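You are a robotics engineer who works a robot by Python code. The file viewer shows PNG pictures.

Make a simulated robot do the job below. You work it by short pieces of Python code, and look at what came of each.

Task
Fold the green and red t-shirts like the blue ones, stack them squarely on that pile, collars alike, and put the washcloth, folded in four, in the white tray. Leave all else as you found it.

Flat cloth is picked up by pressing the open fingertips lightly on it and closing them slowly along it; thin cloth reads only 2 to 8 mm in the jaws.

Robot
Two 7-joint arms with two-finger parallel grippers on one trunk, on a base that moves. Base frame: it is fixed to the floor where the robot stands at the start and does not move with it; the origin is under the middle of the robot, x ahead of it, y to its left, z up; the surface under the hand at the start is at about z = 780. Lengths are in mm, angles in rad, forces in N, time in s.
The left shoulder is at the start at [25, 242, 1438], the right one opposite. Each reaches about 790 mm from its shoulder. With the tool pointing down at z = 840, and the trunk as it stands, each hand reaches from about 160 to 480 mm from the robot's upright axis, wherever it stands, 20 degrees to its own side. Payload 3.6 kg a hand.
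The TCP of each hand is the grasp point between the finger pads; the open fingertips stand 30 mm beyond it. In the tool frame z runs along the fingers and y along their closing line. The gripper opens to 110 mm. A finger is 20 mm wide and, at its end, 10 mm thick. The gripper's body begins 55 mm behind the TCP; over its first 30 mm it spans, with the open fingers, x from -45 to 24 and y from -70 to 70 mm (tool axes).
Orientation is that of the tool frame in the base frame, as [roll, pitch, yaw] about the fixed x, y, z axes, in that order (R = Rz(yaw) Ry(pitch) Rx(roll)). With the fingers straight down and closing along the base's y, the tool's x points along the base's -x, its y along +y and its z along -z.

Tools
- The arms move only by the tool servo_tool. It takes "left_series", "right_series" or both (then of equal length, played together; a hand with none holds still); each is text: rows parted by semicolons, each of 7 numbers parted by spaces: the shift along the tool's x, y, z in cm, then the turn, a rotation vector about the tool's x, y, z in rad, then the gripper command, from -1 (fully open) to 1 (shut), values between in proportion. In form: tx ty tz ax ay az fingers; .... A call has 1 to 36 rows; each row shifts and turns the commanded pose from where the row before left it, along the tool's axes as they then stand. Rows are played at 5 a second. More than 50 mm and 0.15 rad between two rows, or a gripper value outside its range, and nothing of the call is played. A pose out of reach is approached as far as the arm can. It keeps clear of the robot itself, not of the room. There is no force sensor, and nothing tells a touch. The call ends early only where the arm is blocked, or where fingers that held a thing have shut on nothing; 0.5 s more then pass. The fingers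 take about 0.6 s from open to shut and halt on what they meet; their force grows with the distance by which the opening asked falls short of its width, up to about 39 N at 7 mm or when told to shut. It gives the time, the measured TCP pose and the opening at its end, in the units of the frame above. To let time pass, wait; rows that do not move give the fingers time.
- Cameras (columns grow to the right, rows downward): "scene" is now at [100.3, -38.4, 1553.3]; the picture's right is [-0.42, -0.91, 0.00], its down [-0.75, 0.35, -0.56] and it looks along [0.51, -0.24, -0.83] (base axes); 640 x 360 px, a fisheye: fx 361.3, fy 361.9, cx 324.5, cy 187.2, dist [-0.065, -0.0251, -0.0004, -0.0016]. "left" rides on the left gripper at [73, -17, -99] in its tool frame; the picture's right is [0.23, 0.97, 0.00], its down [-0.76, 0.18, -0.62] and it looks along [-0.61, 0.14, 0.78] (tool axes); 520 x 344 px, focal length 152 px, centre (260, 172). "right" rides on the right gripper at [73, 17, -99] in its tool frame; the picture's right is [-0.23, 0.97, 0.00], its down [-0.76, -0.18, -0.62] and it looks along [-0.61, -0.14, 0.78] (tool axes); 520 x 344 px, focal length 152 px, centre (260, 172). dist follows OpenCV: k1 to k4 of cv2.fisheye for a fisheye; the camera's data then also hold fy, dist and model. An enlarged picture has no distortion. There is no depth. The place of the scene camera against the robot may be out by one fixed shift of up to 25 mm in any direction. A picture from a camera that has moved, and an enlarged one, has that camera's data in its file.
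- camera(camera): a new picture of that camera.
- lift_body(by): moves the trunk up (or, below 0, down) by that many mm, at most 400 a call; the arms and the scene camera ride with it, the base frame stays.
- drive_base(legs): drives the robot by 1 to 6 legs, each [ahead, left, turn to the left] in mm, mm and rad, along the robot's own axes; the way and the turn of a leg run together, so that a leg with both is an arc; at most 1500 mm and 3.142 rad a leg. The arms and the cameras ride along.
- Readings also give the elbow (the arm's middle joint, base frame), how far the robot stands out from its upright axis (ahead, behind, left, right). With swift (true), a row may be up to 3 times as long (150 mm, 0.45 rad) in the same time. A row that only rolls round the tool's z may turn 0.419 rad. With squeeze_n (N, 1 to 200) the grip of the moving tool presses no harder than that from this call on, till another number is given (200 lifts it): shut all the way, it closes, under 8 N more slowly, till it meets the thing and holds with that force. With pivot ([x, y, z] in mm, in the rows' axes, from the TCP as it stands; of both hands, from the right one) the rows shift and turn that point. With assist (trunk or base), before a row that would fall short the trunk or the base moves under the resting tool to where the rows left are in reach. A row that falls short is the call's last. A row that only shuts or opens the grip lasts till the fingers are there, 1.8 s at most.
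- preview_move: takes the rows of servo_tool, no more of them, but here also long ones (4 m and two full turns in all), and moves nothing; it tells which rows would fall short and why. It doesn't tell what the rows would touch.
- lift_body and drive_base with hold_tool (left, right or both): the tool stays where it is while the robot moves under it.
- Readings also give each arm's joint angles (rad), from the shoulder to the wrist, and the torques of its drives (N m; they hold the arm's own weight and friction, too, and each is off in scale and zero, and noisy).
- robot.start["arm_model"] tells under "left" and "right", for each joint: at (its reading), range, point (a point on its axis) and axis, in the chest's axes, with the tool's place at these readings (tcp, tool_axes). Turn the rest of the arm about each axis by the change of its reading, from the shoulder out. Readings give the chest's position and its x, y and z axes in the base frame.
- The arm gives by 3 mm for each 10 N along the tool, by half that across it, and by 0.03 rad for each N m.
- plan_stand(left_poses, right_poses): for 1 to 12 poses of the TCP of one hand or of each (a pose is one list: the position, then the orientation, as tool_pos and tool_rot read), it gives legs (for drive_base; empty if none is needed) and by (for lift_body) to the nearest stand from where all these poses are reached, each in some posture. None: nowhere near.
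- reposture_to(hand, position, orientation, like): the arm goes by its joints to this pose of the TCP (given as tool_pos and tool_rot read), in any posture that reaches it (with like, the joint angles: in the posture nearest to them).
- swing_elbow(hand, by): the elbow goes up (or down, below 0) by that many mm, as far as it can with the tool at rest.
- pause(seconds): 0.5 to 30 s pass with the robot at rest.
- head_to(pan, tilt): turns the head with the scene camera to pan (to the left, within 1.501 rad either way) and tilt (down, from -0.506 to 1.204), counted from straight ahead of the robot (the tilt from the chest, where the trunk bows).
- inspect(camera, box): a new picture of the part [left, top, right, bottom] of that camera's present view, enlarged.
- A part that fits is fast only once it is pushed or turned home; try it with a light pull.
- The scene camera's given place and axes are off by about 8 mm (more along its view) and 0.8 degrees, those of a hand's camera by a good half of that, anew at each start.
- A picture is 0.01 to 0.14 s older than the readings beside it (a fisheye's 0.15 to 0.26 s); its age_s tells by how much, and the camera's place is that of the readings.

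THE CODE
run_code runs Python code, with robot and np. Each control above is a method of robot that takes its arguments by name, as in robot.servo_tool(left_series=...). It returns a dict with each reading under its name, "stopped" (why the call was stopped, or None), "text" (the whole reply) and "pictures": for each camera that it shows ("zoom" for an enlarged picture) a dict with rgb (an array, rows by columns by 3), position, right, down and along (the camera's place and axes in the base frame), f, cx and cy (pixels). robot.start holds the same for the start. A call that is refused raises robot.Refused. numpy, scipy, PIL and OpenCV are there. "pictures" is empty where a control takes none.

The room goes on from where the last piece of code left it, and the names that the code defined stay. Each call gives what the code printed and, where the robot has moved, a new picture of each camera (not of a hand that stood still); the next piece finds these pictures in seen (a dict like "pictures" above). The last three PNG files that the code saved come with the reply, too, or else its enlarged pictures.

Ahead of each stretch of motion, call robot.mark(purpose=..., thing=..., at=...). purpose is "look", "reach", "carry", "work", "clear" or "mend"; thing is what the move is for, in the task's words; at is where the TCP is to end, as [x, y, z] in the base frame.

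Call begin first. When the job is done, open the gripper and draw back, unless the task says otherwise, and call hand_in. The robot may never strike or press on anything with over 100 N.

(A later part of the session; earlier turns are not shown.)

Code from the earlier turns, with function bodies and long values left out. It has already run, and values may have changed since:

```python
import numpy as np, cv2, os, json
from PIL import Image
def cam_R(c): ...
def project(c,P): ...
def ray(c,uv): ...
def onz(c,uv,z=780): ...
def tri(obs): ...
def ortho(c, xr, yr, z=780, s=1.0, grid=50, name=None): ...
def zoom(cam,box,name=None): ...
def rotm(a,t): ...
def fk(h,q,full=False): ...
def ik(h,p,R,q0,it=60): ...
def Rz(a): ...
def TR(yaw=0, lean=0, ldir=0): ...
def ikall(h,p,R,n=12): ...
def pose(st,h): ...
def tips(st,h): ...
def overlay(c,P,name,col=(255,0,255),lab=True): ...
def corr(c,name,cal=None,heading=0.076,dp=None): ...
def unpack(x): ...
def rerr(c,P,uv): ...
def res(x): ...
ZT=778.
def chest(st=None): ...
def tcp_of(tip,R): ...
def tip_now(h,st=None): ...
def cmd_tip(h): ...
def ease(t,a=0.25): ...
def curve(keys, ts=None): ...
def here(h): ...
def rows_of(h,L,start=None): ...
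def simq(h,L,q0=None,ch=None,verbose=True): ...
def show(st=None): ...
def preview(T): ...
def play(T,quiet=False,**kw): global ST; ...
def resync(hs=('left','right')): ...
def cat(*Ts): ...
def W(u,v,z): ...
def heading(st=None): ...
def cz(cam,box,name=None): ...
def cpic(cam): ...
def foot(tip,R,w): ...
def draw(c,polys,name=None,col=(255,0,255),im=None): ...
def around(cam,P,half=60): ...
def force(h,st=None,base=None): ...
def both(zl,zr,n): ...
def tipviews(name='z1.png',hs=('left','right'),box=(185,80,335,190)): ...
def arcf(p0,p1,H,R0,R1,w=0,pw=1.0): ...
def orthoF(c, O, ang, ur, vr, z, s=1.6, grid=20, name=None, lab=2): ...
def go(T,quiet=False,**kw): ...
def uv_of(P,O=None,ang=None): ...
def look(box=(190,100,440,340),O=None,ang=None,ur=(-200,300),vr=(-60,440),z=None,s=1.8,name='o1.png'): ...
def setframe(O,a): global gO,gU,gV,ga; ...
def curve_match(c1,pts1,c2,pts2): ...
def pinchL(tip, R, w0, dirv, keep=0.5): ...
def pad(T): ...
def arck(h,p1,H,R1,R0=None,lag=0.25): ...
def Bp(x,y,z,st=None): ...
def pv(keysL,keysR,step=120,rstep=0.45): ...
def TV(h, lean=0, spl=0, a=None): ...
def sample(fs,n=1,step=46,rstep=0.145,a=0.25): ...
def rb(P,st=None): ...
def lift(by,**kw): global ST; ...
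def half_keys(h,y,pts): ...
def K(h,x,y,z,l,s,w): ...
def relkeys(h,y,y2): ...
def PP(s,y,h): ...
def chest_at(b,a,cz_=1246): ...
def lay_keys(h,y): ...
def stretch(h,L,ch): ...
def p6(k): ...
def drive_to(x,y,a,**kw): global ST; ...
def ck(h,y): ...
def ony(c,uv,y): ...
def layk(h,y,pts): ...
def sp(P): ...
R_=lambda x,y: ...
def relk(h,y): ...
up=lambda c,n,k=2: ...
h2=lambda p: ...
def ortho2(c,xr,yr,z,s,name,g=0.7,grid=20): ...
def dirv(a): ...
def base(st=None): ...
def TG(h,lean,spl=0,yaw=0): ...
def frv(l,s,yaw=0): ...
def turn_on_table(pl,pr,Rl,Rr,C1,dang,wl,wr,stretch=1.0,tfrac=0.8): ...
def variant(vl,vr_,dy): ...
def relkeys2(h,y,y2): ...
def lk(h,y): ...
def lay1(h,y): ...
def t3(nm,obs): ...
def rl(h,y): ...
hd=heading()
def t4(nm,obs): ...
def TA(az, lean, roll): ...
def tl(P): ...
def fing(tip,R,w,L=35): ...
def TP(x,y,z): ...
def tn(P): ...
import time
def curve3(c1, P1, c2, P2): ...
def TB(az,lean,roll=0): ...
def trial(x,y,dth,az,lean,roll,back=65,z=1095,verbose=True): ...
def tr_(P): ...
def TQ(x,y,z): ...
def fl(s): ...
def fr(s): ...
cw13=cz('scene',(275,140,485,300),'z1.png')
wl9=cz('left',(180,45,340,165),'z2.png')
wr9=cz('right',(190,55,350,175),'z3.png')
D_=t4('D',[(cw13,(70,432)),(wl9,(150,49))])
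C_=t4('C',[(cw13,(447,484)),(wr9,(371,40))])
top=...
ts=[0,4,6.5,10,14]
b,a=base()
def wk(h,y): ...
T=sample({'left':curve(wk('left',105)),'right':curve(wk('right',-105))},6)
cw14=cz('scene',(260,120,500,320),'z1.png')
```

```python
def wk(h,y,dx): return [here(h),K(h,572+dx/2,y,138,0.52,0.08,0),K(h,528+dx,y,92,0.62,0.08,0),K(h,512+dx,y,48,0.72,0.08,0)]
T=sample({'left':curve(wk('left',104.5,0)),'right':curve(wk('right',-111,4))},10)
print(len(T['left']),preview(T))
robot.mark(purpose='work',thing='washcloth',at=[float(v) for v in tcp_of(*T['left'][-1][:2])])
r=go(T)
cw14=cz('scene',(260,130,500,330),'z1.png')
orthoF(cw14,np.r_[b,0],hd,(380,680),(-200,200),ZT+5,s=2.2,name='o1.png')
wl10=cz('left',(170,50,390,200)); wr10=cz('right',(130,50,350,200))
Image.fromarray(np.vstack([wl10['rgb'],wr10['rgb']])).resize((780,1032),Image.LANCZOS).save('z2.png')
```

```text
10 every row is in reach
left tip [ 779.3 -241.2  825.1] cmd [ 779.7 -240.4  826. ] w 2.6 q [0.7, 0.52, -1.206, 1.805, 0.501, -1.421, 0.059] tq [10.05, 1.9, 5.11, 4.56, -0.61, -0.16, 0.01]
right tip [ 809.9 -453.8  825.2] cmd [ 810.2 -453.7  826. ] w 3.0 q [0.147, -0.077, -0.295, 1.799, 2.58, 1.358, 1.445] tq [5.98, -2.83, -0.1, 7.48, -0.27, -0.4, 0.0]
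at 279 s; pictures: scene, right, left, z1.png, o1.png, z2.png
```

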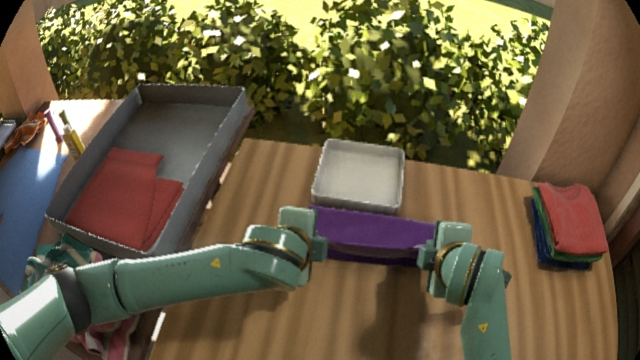

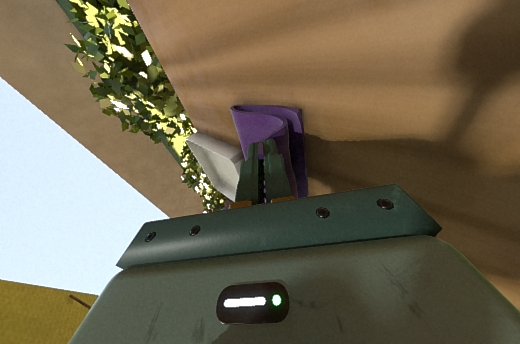

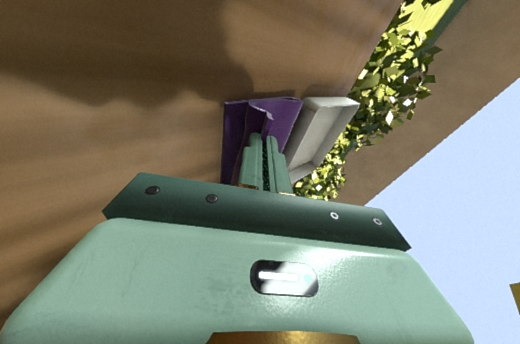

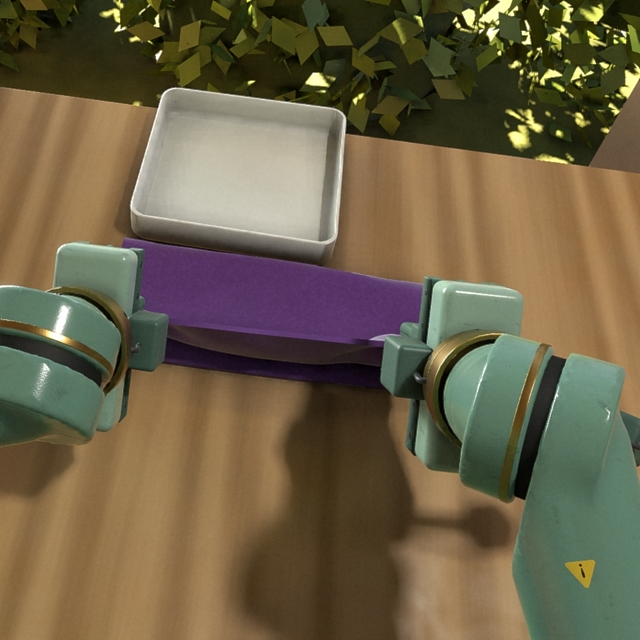

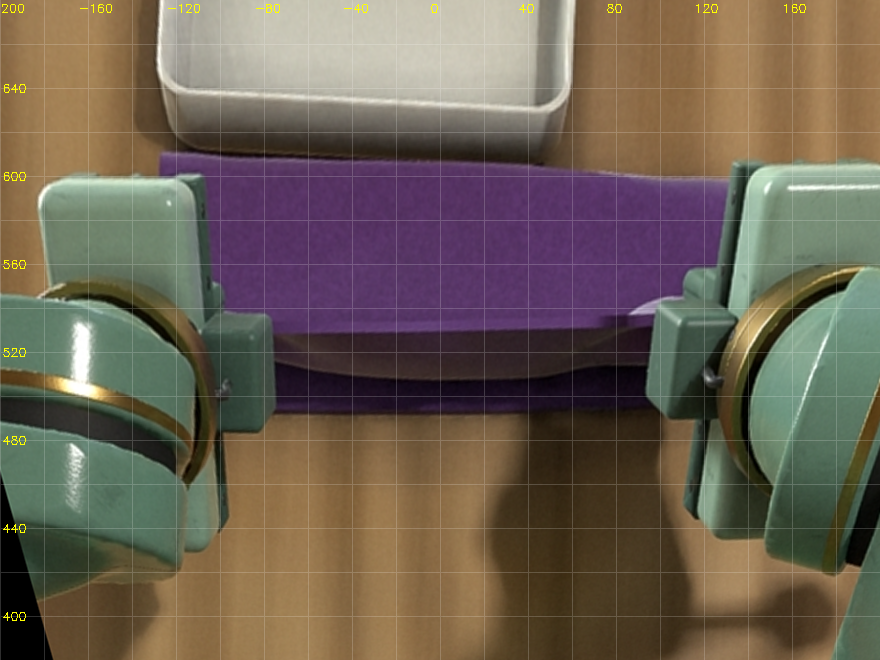

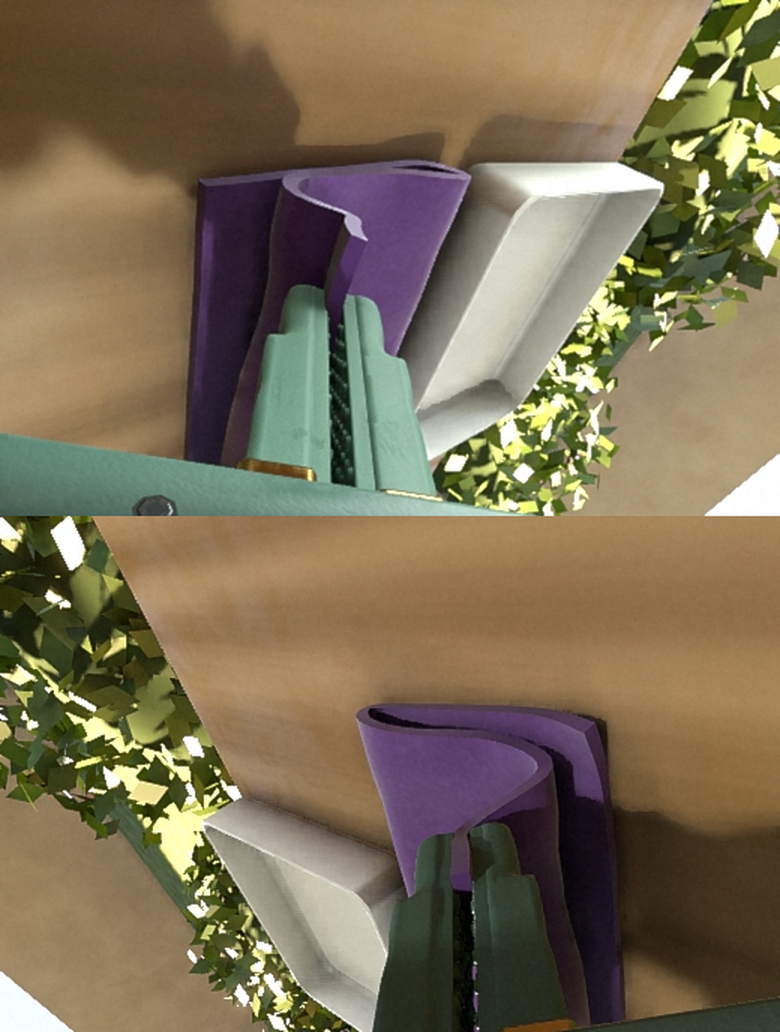

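```python
def wk(h,y): return [here(h),K(h,505,y,150,0.5,0.08,0),K(h,480,y,248,0.35,0.08,0),K(h,420,y,265,0.28,0.08,0),K(h,372,y,262,0.25,0.08,0)]
ts=[0,3,6.5,9.5,13]
T=sample({'left':curve(wk('left',104.5),ts),'right':curve(wk('right',-111),ts)},13,a=0.2)
print(len(T['left']),preview(T))
robot.mark(purpose='mend',thing='washcloth',at=[float(v) for v in tcp_of(*T['left'][-1][:2])])
r=go(T)
time.sleep(2.8)
cw14=cz('scene',(240,150,520,360),'z1.png')
wl10=cz('left',(150,30,370,180)); wr10=cz('right',(150,30,370,180))
Image.fromarray(np.vstack([wl10['rgb'],wr10['rgb']])).resize((780,1032),Image.LANCZOS).save('z2.png')
```

```text
13 right hand would fall short: row 10, 11 (row 10: joint 5, 6 at its end (1 is at the shoulder); short by 10.0 mm and 0.017 rad; another posture of the arm reaches the last pose; with assist the robot looks for a place from which the rows are in reach)
NOT PLAYED: right hand would fall short: row 10, 11 (row 10: joint 5, 6 at its end (1 is at the shoulder); short by 10.0 mm and 0.017 rad; another posture of the arm reaches the last pose; with assist the robot looks for a place from which the rows are in reach)
at 279 s; pictures: scene, z1.png, z2.png
```

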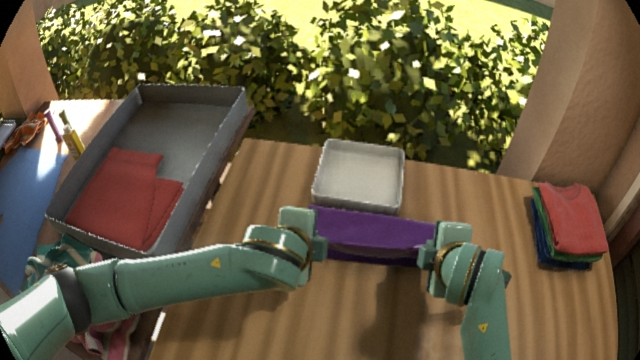

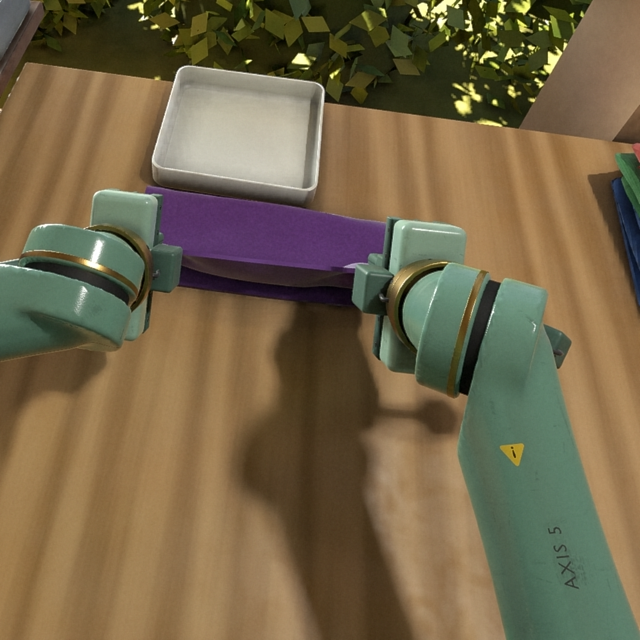

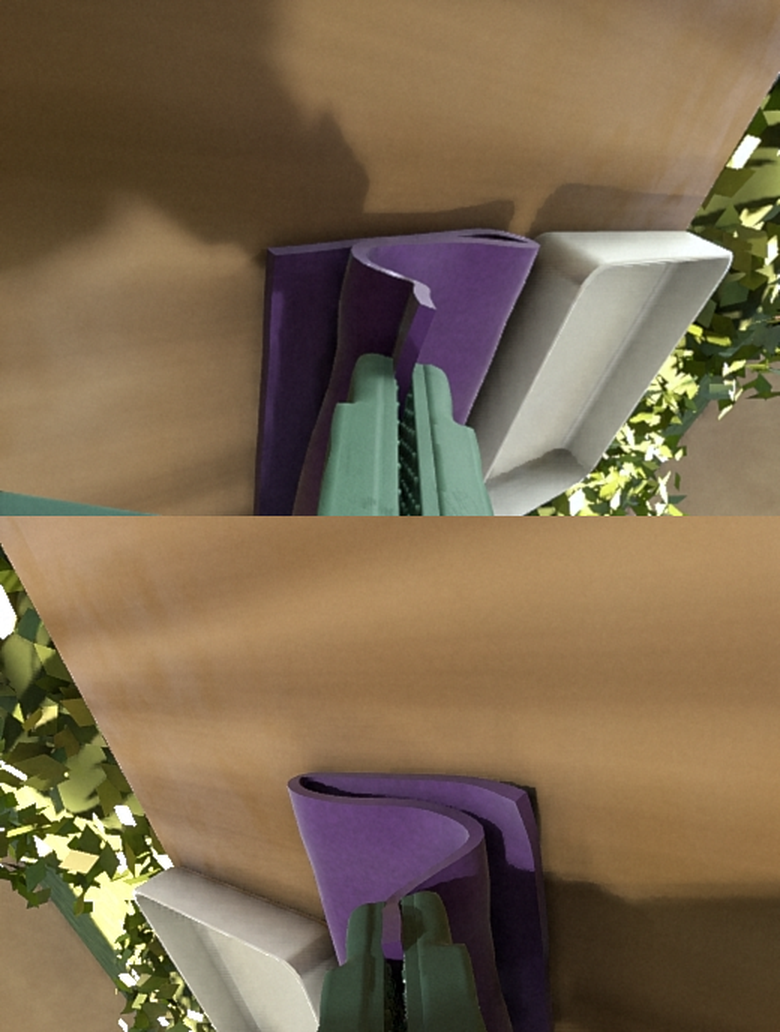

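```python
def wk(h,y): return [here(h),K(h,505,y,150,0.58,0.08,0),K(h,480,y,248,0.5,0.08,0),K(h,425,y,264,0.47,0.08,0),K(h,380,y,260,0.45,0.08,0)]
ts=[0,3,6.5,9.5,13]
T=sample({'left':curve(wk('left',104.5),ts),'right':curve(wk('right',-111),ts)},13,a=0.2)
print(len(T['left']),preview(T))
robot.mark(purpose='mend',thing='washcloth',at=[float(v) for v in tcp_of(*T['left'][-1][:2])])
r=go(T)
if r:
    time.sleep(2.8)
    cw14=cz('scene',(240,150,520,360),'z1.png')
    wl10=cz('left',(150,30,370,180)); wr10=cz('right',(150,30,370,180))
    Image.fromarray(np.vstack([wl10['rgb'],wr10['rgb']])).resize((780,1032),Image.LANCZOS).save('z2.png')
```

```text
13 every row is in reach
left tip [ 648.8 -257.3 1037. ] cmd [ 648.7 -256.8 1038. ] w 2.6 q [1.246, 0.595, -1.199, 2.456, 1.871, -2.414, 0.942] tq [10.17, 1.34, 5.33, 0.84, -0.31, -0.36, 0.01]
right tip [ 675.2 -470.5 1037.6] cmd [ 675.2 -470.7 1038. ] w 3.0 q [1.018, 0.524, -0.969, 2.466, 2.716, 2.833, 1.733] tq [8.06, 0.52, 6.24, 1.55, -0.59, -0.18, 0.05]
at 284 s; pictures: scene, right, left, z1.png, z2.png
```

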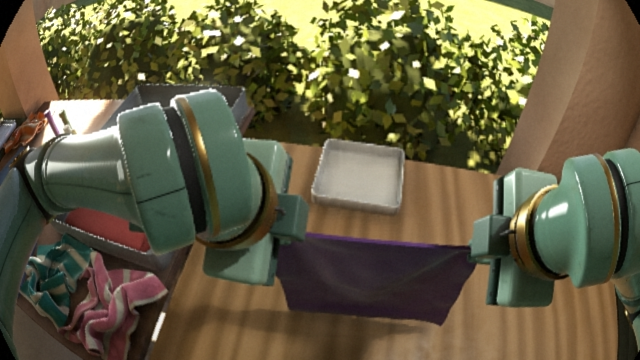

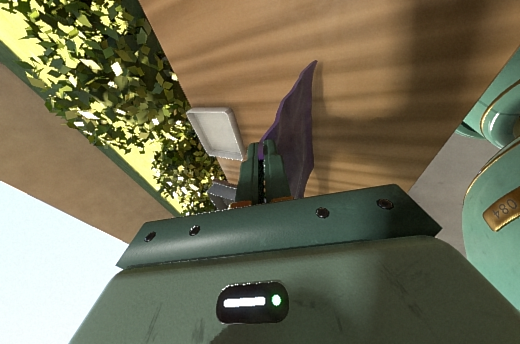

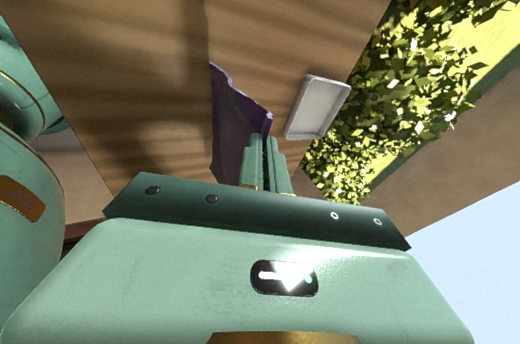

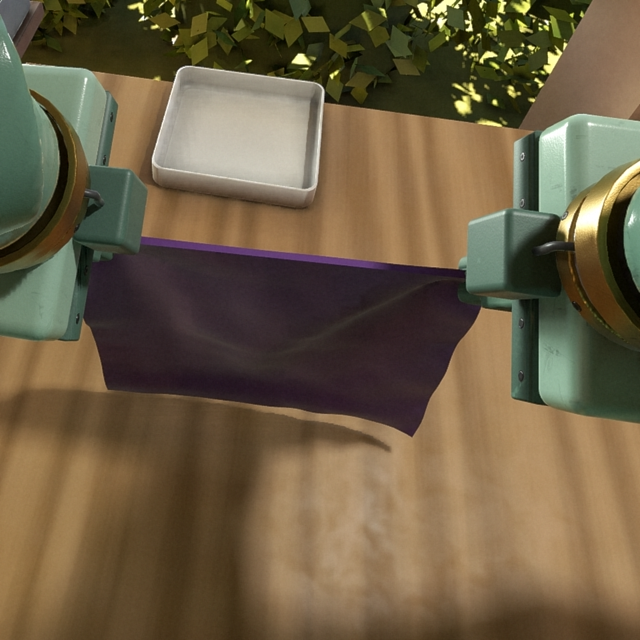

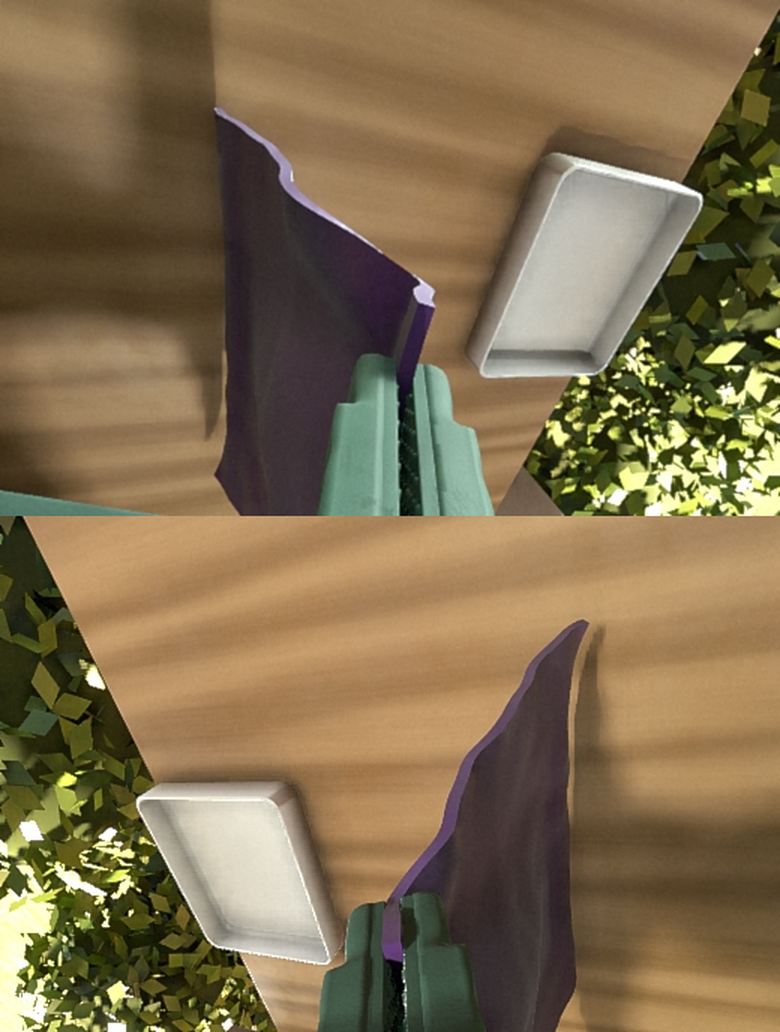

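```python
def wk(h,y): return [here(h),K(h,412,y,247,0.43,0.08,0),K(h,462,y,205,0.35,0.08,0),K(h,512,y,145,0.28,0.08,0),K(h,548,y,88,0.25,0.08,0)]
T=sample({'left':curve(wk('left',104.5)),'right':curve(wk('right',-111))},11,a=0.15)
print(len(T['left']),preview(T))
robot.mark(purpose='work',thing='washcloth',at=[float(v) for v in tcp_of(*T['left'][-1][:2])])
r=go(T)
cw14=cz('scene',(260,150,500,350),'z1.png')
orthoF(cw14,np.r_[b,0],hd,(300,620),(-200,200),ZT+5,s=2.2,name='o1.png')
tipviews('z2.png',box=(100,30,420,200))
```

```text
11 every row is in reach
left tip [ 815.7 -235.8  865.9] cmd [ 815.5 -235.9  866. ] w 2.6 q [0.901, 0.33, -0.934, 1.48, 1.269, -1.85, -0.168] tq [13.35, 0.92, 4.66, 4.16, -0.27, -0.03, 0.04]
right tip [ 841.9 -449.7  865.1] cmd [ 842.1 -449.7  866. ] w 3.0 q [0.607, -0.065, -0.29, 1.492, 2.489, 2.147, 1.143] tq [9.29, -2.16, 0.94, 6.14, -0.27, -0.13, 0.09]
at 287 s; pictures: scene, right, left, z1.png, o1.png, z2.png
```

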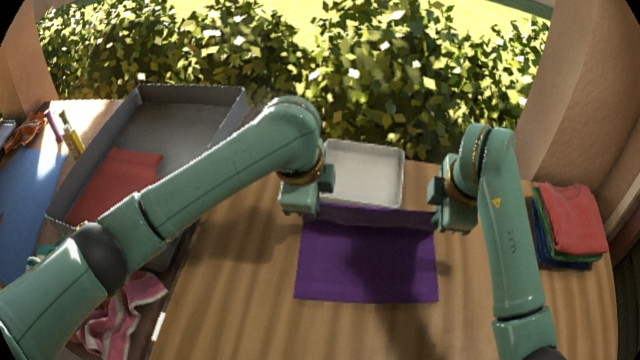

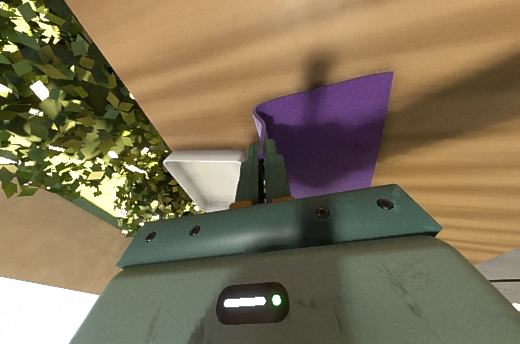

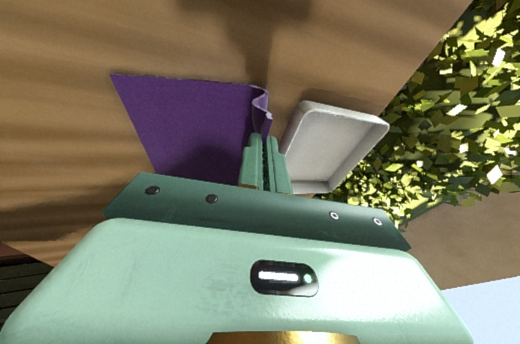

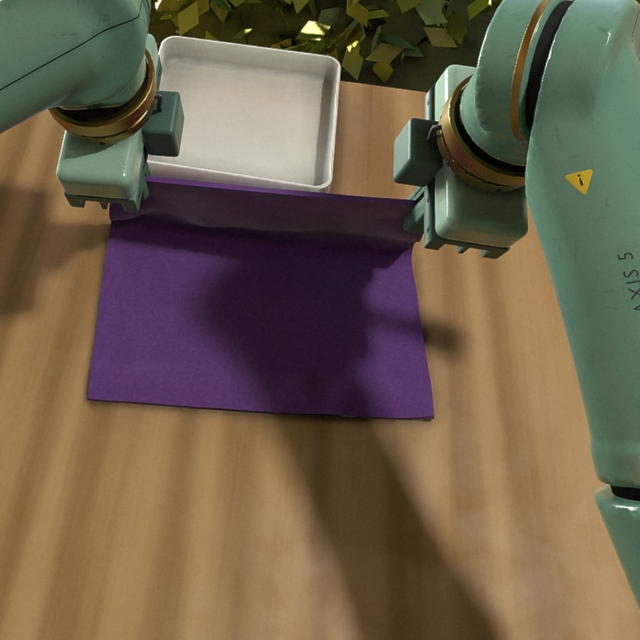

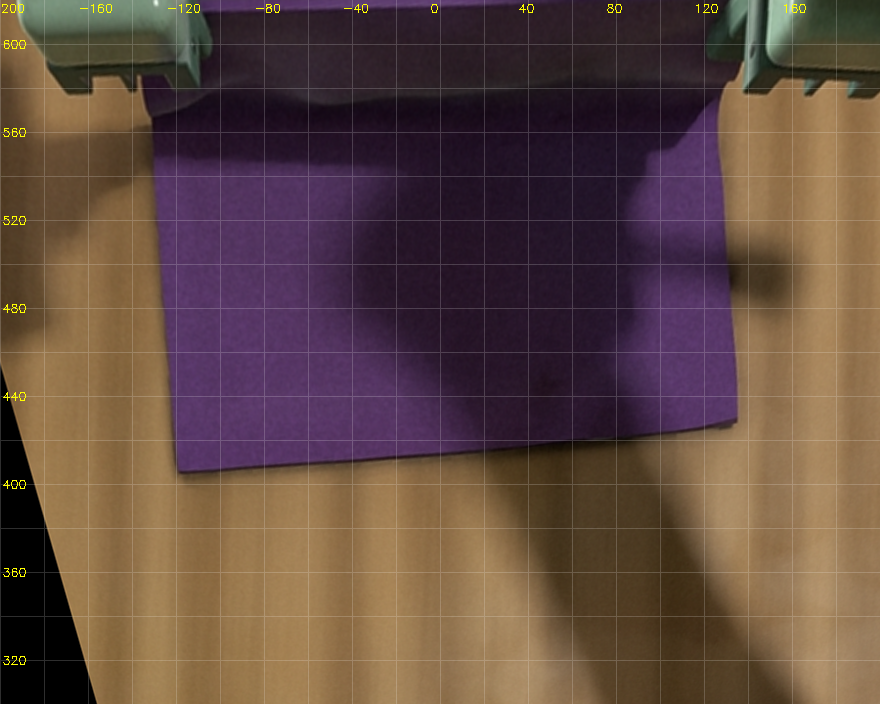

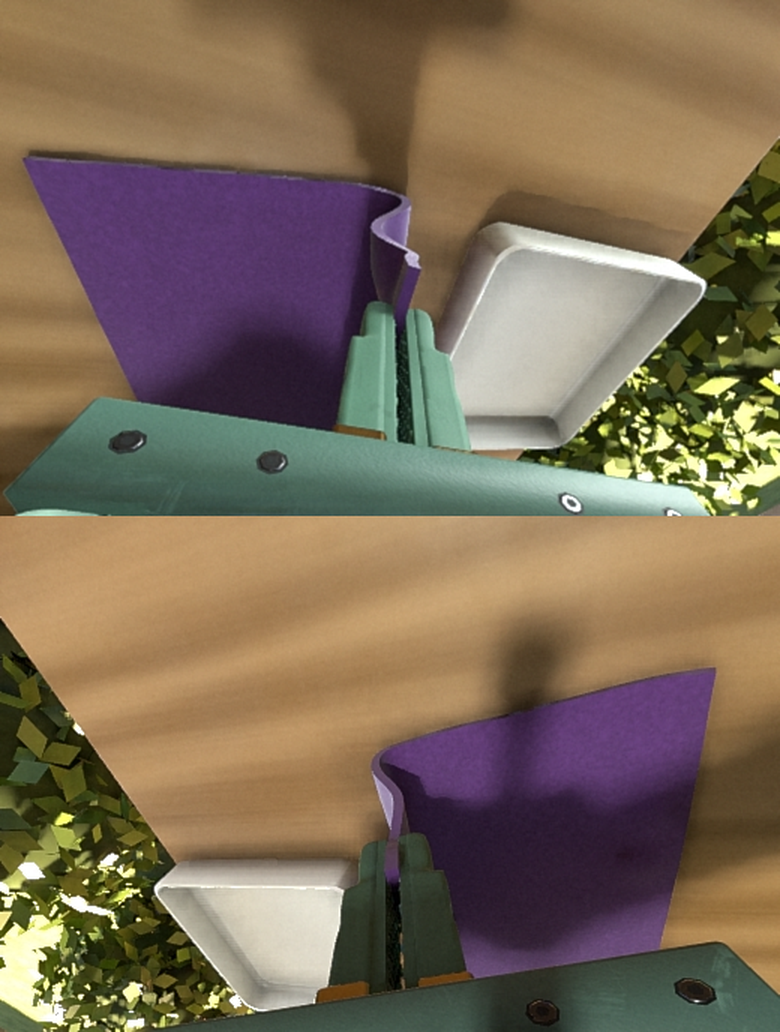

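```python
wa=hd+0.091; wO=Bp(405.5,119,ZT); wU=np.array([np.cos(wa),np.sin(wa),0]); wV=np.array([np.sin(wa),-np.cos(wa),0])
def WW(u,v,h): return wO+u*wU+v*wV+[0,0,h]
def uw(P): return np.array([(P-wO)@wU,(P-wO)@wV,P[2]-ZT]).round(1)
print(uw(cmd_tip('left')),uw(cmd_tip('right')))
def wk(h,v,R_,v0):
    ks=[here(h)]
    for ph,l,f in [(0.2,0.4,0.5),(0.6,0.55,1),(1.0,0.68,1),(1.38,0.75,1)]:
        ks.append((WW(123-R_*np.sin(ph),v0+(v-v0)*f,6+R_*np.cos(ph)*0.94),TV(h,l,0.08,wa),0))
    return ks
T=sample({'left':curve(wk('left',19,107,27)),'right':curve(wk('right',235,101,242))},11,a=0.2)
print(len(T['left']),preview(T))
robot.mark(purpose='work',thing='washcloth',at=[float(v) for v in tcp_of(*T['left'][-1][:2])])
r=go(T)
cw14=cz('scene',(260,170,500,350),'z1.png')
orthoF(cw14,wO,wa,(-60,200),(-60,320),ZT+5,s=2.4,name='o1.png')
wl10=cz('left',(200,60,380,180)); wr10=cz('right',(140,60,320,180))
Image.fromarray(np.vstack([wl10['rgb'],wr10['rgb']])).resize((780,1032),Image.LANCZOS).save('z2.png')
```

```text
[140.3  27.4  88. ] [120.8 242.   88. ]
11 every row is in reach
left tip [ 694.2 -254.   803.2] cmd [ 694.1 -253.7  803.1] w 2.6 q [0.499, 0.531, -1.262, 1.97, 0.295, -1.621, 0.318] tq [7.7, 2.04, 3.51, 4.89, -0.81, -0.22, 0.04]
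right tip [ 745.3 -463.6  801.4] cmd [ 745.9 -463.5  802. ] w 3.0 q [-0.08, -0.019, -0.307, 1.944, 2.674, 1.211, 1.414] tq [4.21, -2.17, -0.46, 6.78, -0.13, -0.47, -0.04]
at 290 s; pictures: scene, right, left, z1.png, o1.png, z2.png
```

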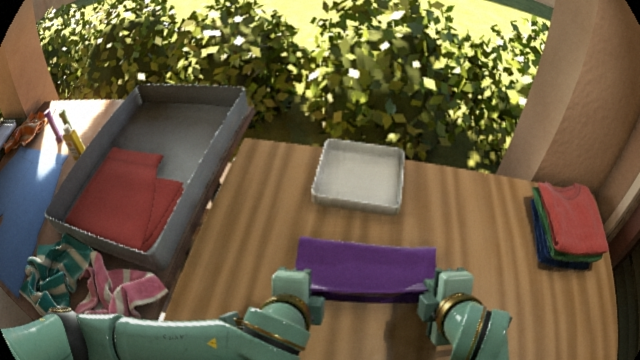

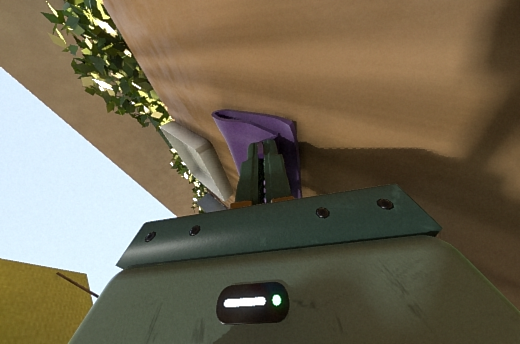

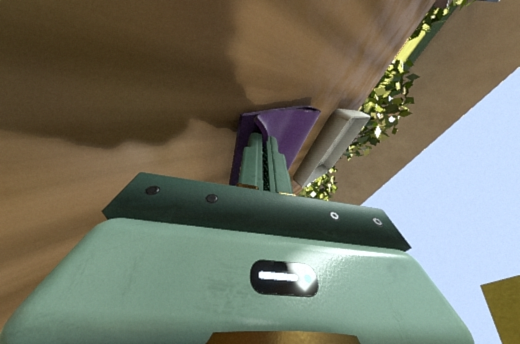

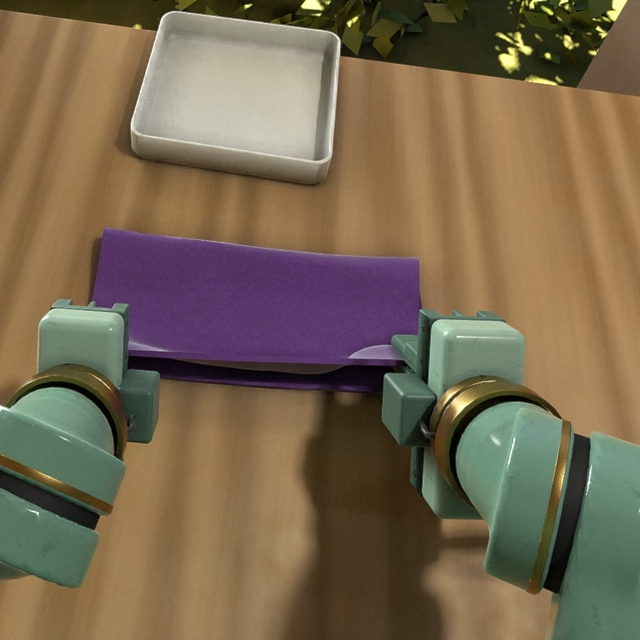

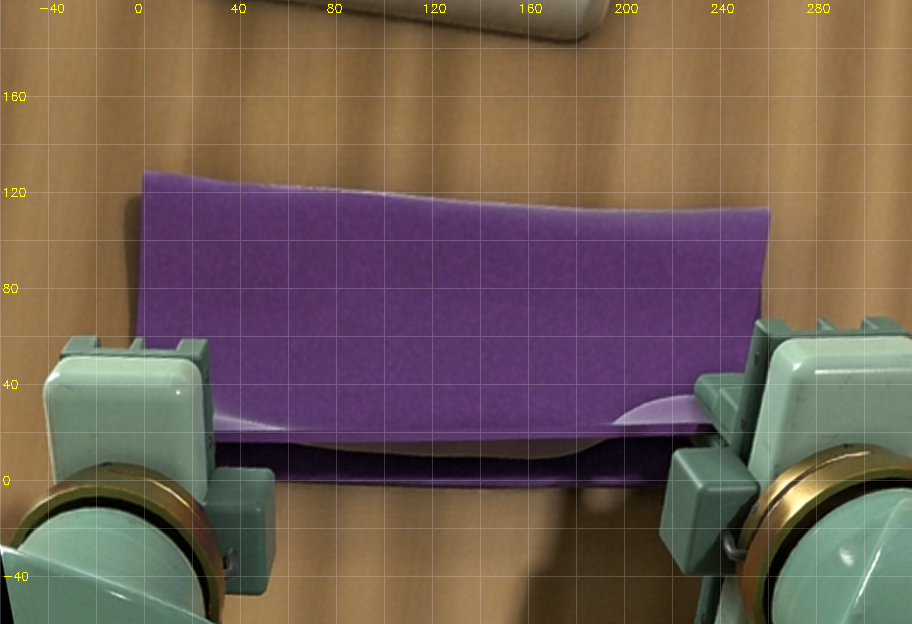

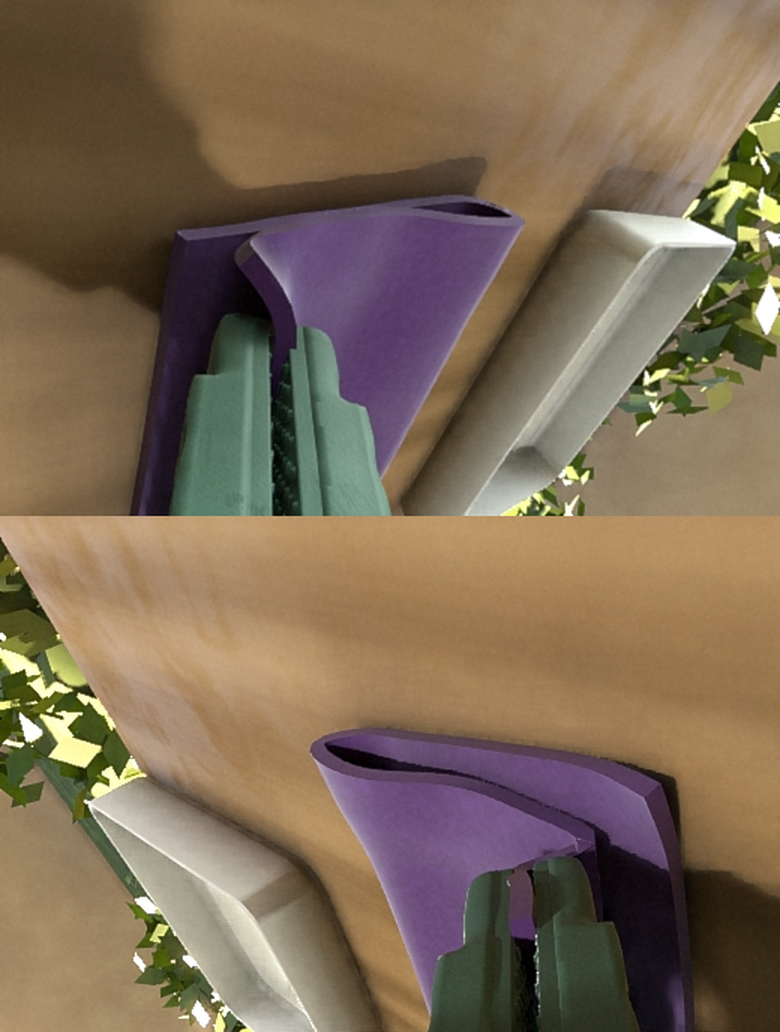

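```python
def onv(c,uv,v):
    d=ray(c,uv); o=np.array(c['position']); t=(v-(o-wO)@wV)/(d@wV); return o+t*d
def prof(c,pts,v,off=0):
    P=np.array([onv(c,(x/1.5,(y-off)/1.5),v) for x,y in pts]); print([tuple(uw(p)[[0,2]].round()) for p in P]); L=np.r_[0,np.cumsum(np.linalg.norm(np.diff(P,axis=0),axis=1))]; print(L.round()); return P
np.set_printoptions(legacy='1.25')
prof(wl10,[(178,235),(300,222),(400,204),(460,198),(500,206),(520,220),(490,223),(420,211),(330,218),(262,235),(243,260)],1);
prof(wr10,[(660,790),(600,768),(480,745),(380,733),(335,738),(316,750),(345,772),(420,782),(500,805),(585,842)],253,516);
prof(wr10,[(585,842),(522,866),(522,932)],250,516);
wr11=cz('right',(200,95,300,165),'z1.png'); wl11=cz('left',(225,95,325,165),'z2.png')
```

```text
[(10.0, -1.0), (45.0, 2.0), (87.0, 1.0), (116.0, 2.0), (127.0, 11.0), (124.0, 20.0), (109.0, 18.0), (90.0, 6.0), (56.0, 2.0), (30.0, 5.0), (17.0, 13.0)]
[  0.  35.  77. 106. 119. 129. 144. 167. 201. 227. 242.]
[(2.0, 2.0), (20.0, -3.0), (60.0, -5.0), (101.0, -4.0), (116.0, 2.0), (115.0, 10.0), (90.0, 18.0), (61.0, 15.0), (32.0, 17.0), (4.0, 23.0)]
[  0.  19.  59. 100. 117. 125. 151. 180. 210. 238.]
[(8.0, 19.0), (14.0, 30.0), (0.0, 46.0)]
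[ 0. 13. 34.]
at 290 s; pictures: z1.png, z2.png
```

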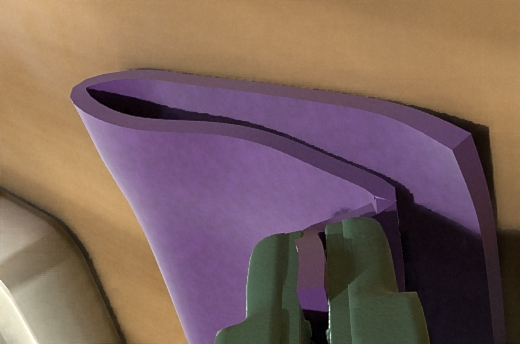

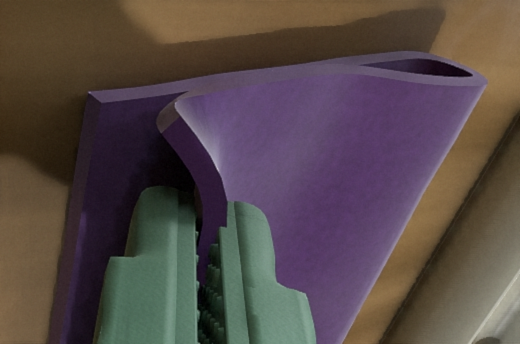

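```python
PL_=[(52,55,0.7),(98,72,0.6),(72,68,0.65),(40,50,0.72),(19,23,0.75)]
PR_=[(70,55,0.7),(138,68,0.55),(104,66,0.62),(70,50,0.72),(50,22,0.75)]
kl=[here('left')];kr=[here('right')]
for (ul,hl,ll),(ur,hr,lr) in zip(PL_,PR_):
    dv=np.sqrt(215**2-(ur-ul)**2)
    kl.append((WW(ul,127.5-dv/2,hl),TV('left',ll,0.08,wa),0)); kr.append((WW(ur,127.5+dv/2,hr),TV('right',lr,0.08,wa),0))
ts=[0,2.5,6,8.5,10.5,13]
T=sample({'left':curve(kl,ts),'right':curve(kr,ts)},13,a=0.1)
print(len(T['left']),preview(T))
robot.mark(purpose='mend',thing='washcloth',at=[float(v) for v in tcp_of(*T['right'][-1][:2])])
r=go(T)
cw14=cz('scene',(260,170,500,350),'z1.png')
orthoF(cw14,wO,wa,(-60,200),(-60,320),ZT+5,s=2.4,name='o1.png')
wl10=cz('left',(200,60,380,180)); wr10=cz('right',(160,60,340,180))
Image.fromarray(np.vstack([wl10['rgb'],wr10['rgb']])).resize((780,1032),Image.LANCZOS).save('z2.png')
```

```text
13 every row is in reach
left tip [ 696.  -255.8  801.3] cmd [ 695.6 -255.5  801. ] w 2.6 q [0.501, 0.524, -1.262, 1.96, 0.295, -1.609, 0.312] tq [7.58, 1.77, 3.82, 5.31, -0.64, -0.32, -0.02]
right tip [ 771. -457.  799.] cmd [ 771.2 -456.8  800. ] w 3.0 q [-0.002, -0.04, -0.293, 1.857, 2.691, 1.194, 1.407] tq [4.99, -3.26, 0.12, 6.74, -0.02, -0.43, -0.02]
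at 293 s; pictures: scene, right, z1.png, o1.png, z2.png
```

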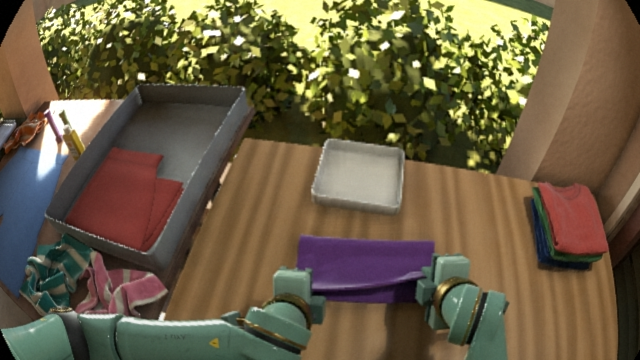

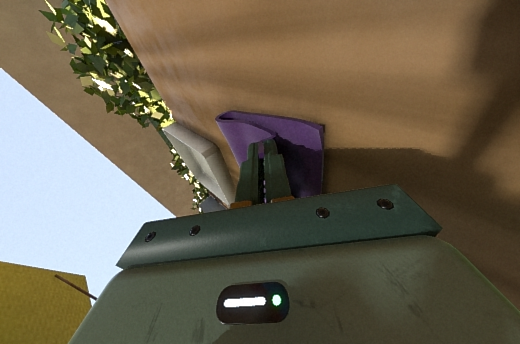

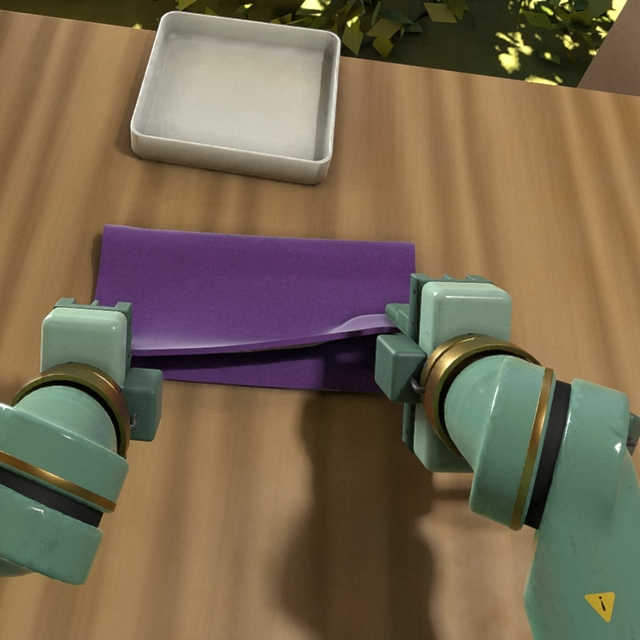

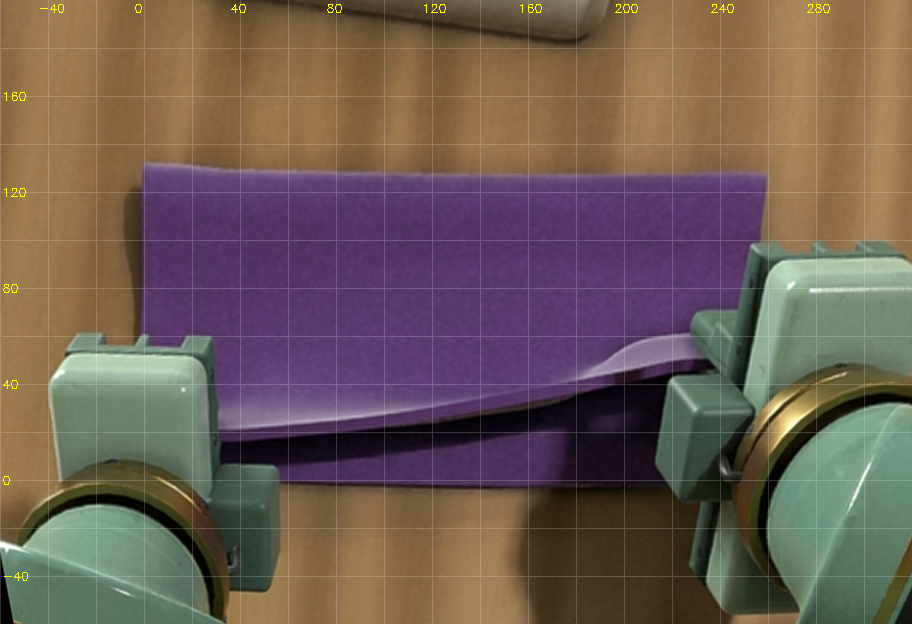

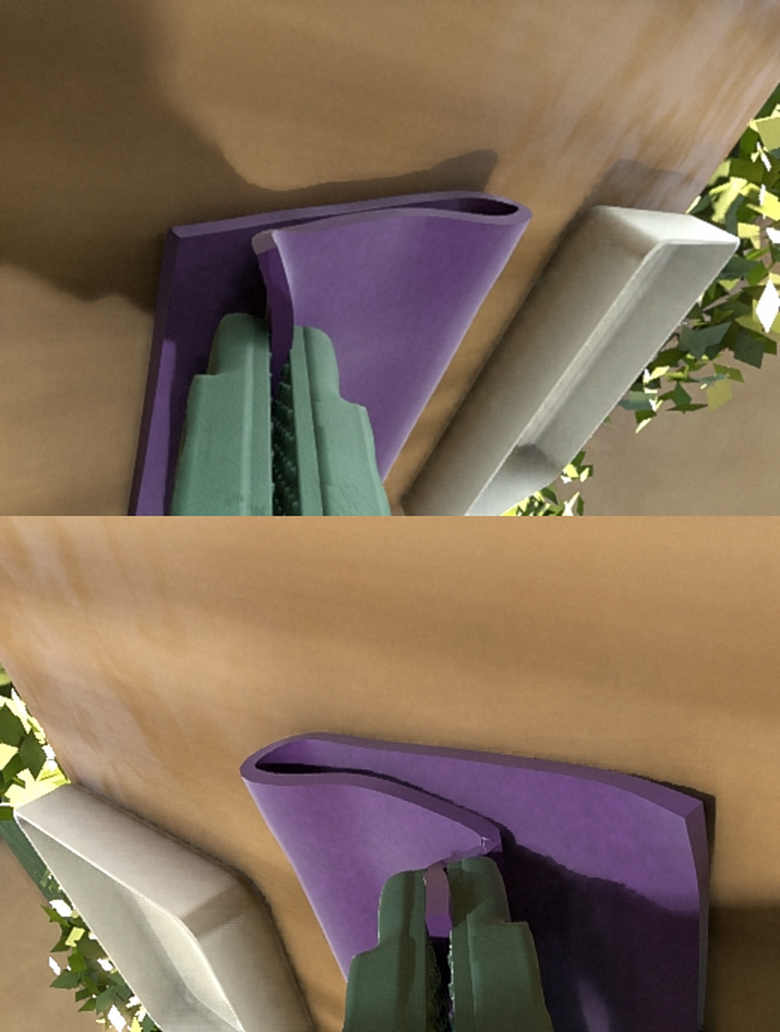

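```python
def rk(h,u0,v,uo):
    R=TV(h,0.75,0.08,wa); R2=TV(h,0.55,0.08,wa)
    return [here(h),(WW(u0,v,21),R,0),(WW(u0-1,v,21),R,14),(WW(uo,v,24),R,14),(WW(uo-22,v+(-8 if h=='left' else 8),62),R2,20)]
vl=uw(cmd_tip('left'))[1]; vr=uw(cmd_tip('right'))[1]
ts=[0,1,3,6,9]
T=sample({'left':curve(rk('left',12,vl,-14),ts),'right':curve(rk('right',47,vr,-2),ts)},9,a=0)
print(len(T['left']),preview(T))
robot.mark(purpose='clear',thing='washcloth',at=[float(v) for v in tcp_of(*T['right'][-1][:2])])
r=go(T)
cw14=cz('scene',(260,170,500,350),'z1.png')
orthoF(cw14,wO,wa,(-60,200),(-60,320),ZT+8,s=2.4,name='o1.png')
wl10=cz('left',(200,60,380,180)); wr10=cz('right',(140,60,320,180))
Image.fromarray(np.vstack([wl10['rgb'],wr10['rgb']])).resize((780,1032),Image.LANCZOS).save('z2.png')
```

```text
9 every row is in reach
left tip [ 640.6 -259.9  839.8] cmd [ 640.2 -259.4  840. ] w 20.4 q [0.419, 0.534, -1.122, 2.208, 0.644, -1.946, 0.328] tq [5.99, 1.04, 3.03, 5.14, -0.55, -0.14, 0.03]
right tip [ 700.2 -480.4  839.9] cmd [ 700.6 -480.4  840. ] w 21.1 q [-0.065, 0.03, -0.346, 2.173, 2.52, 1.747, 1.244] tq [3.98, -0.85, -0.31, 6.33, -0.13, -0.23, 0.01]
at 305 s; pictures: scene, right, left, z1.png, o1.png, z2.png
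```

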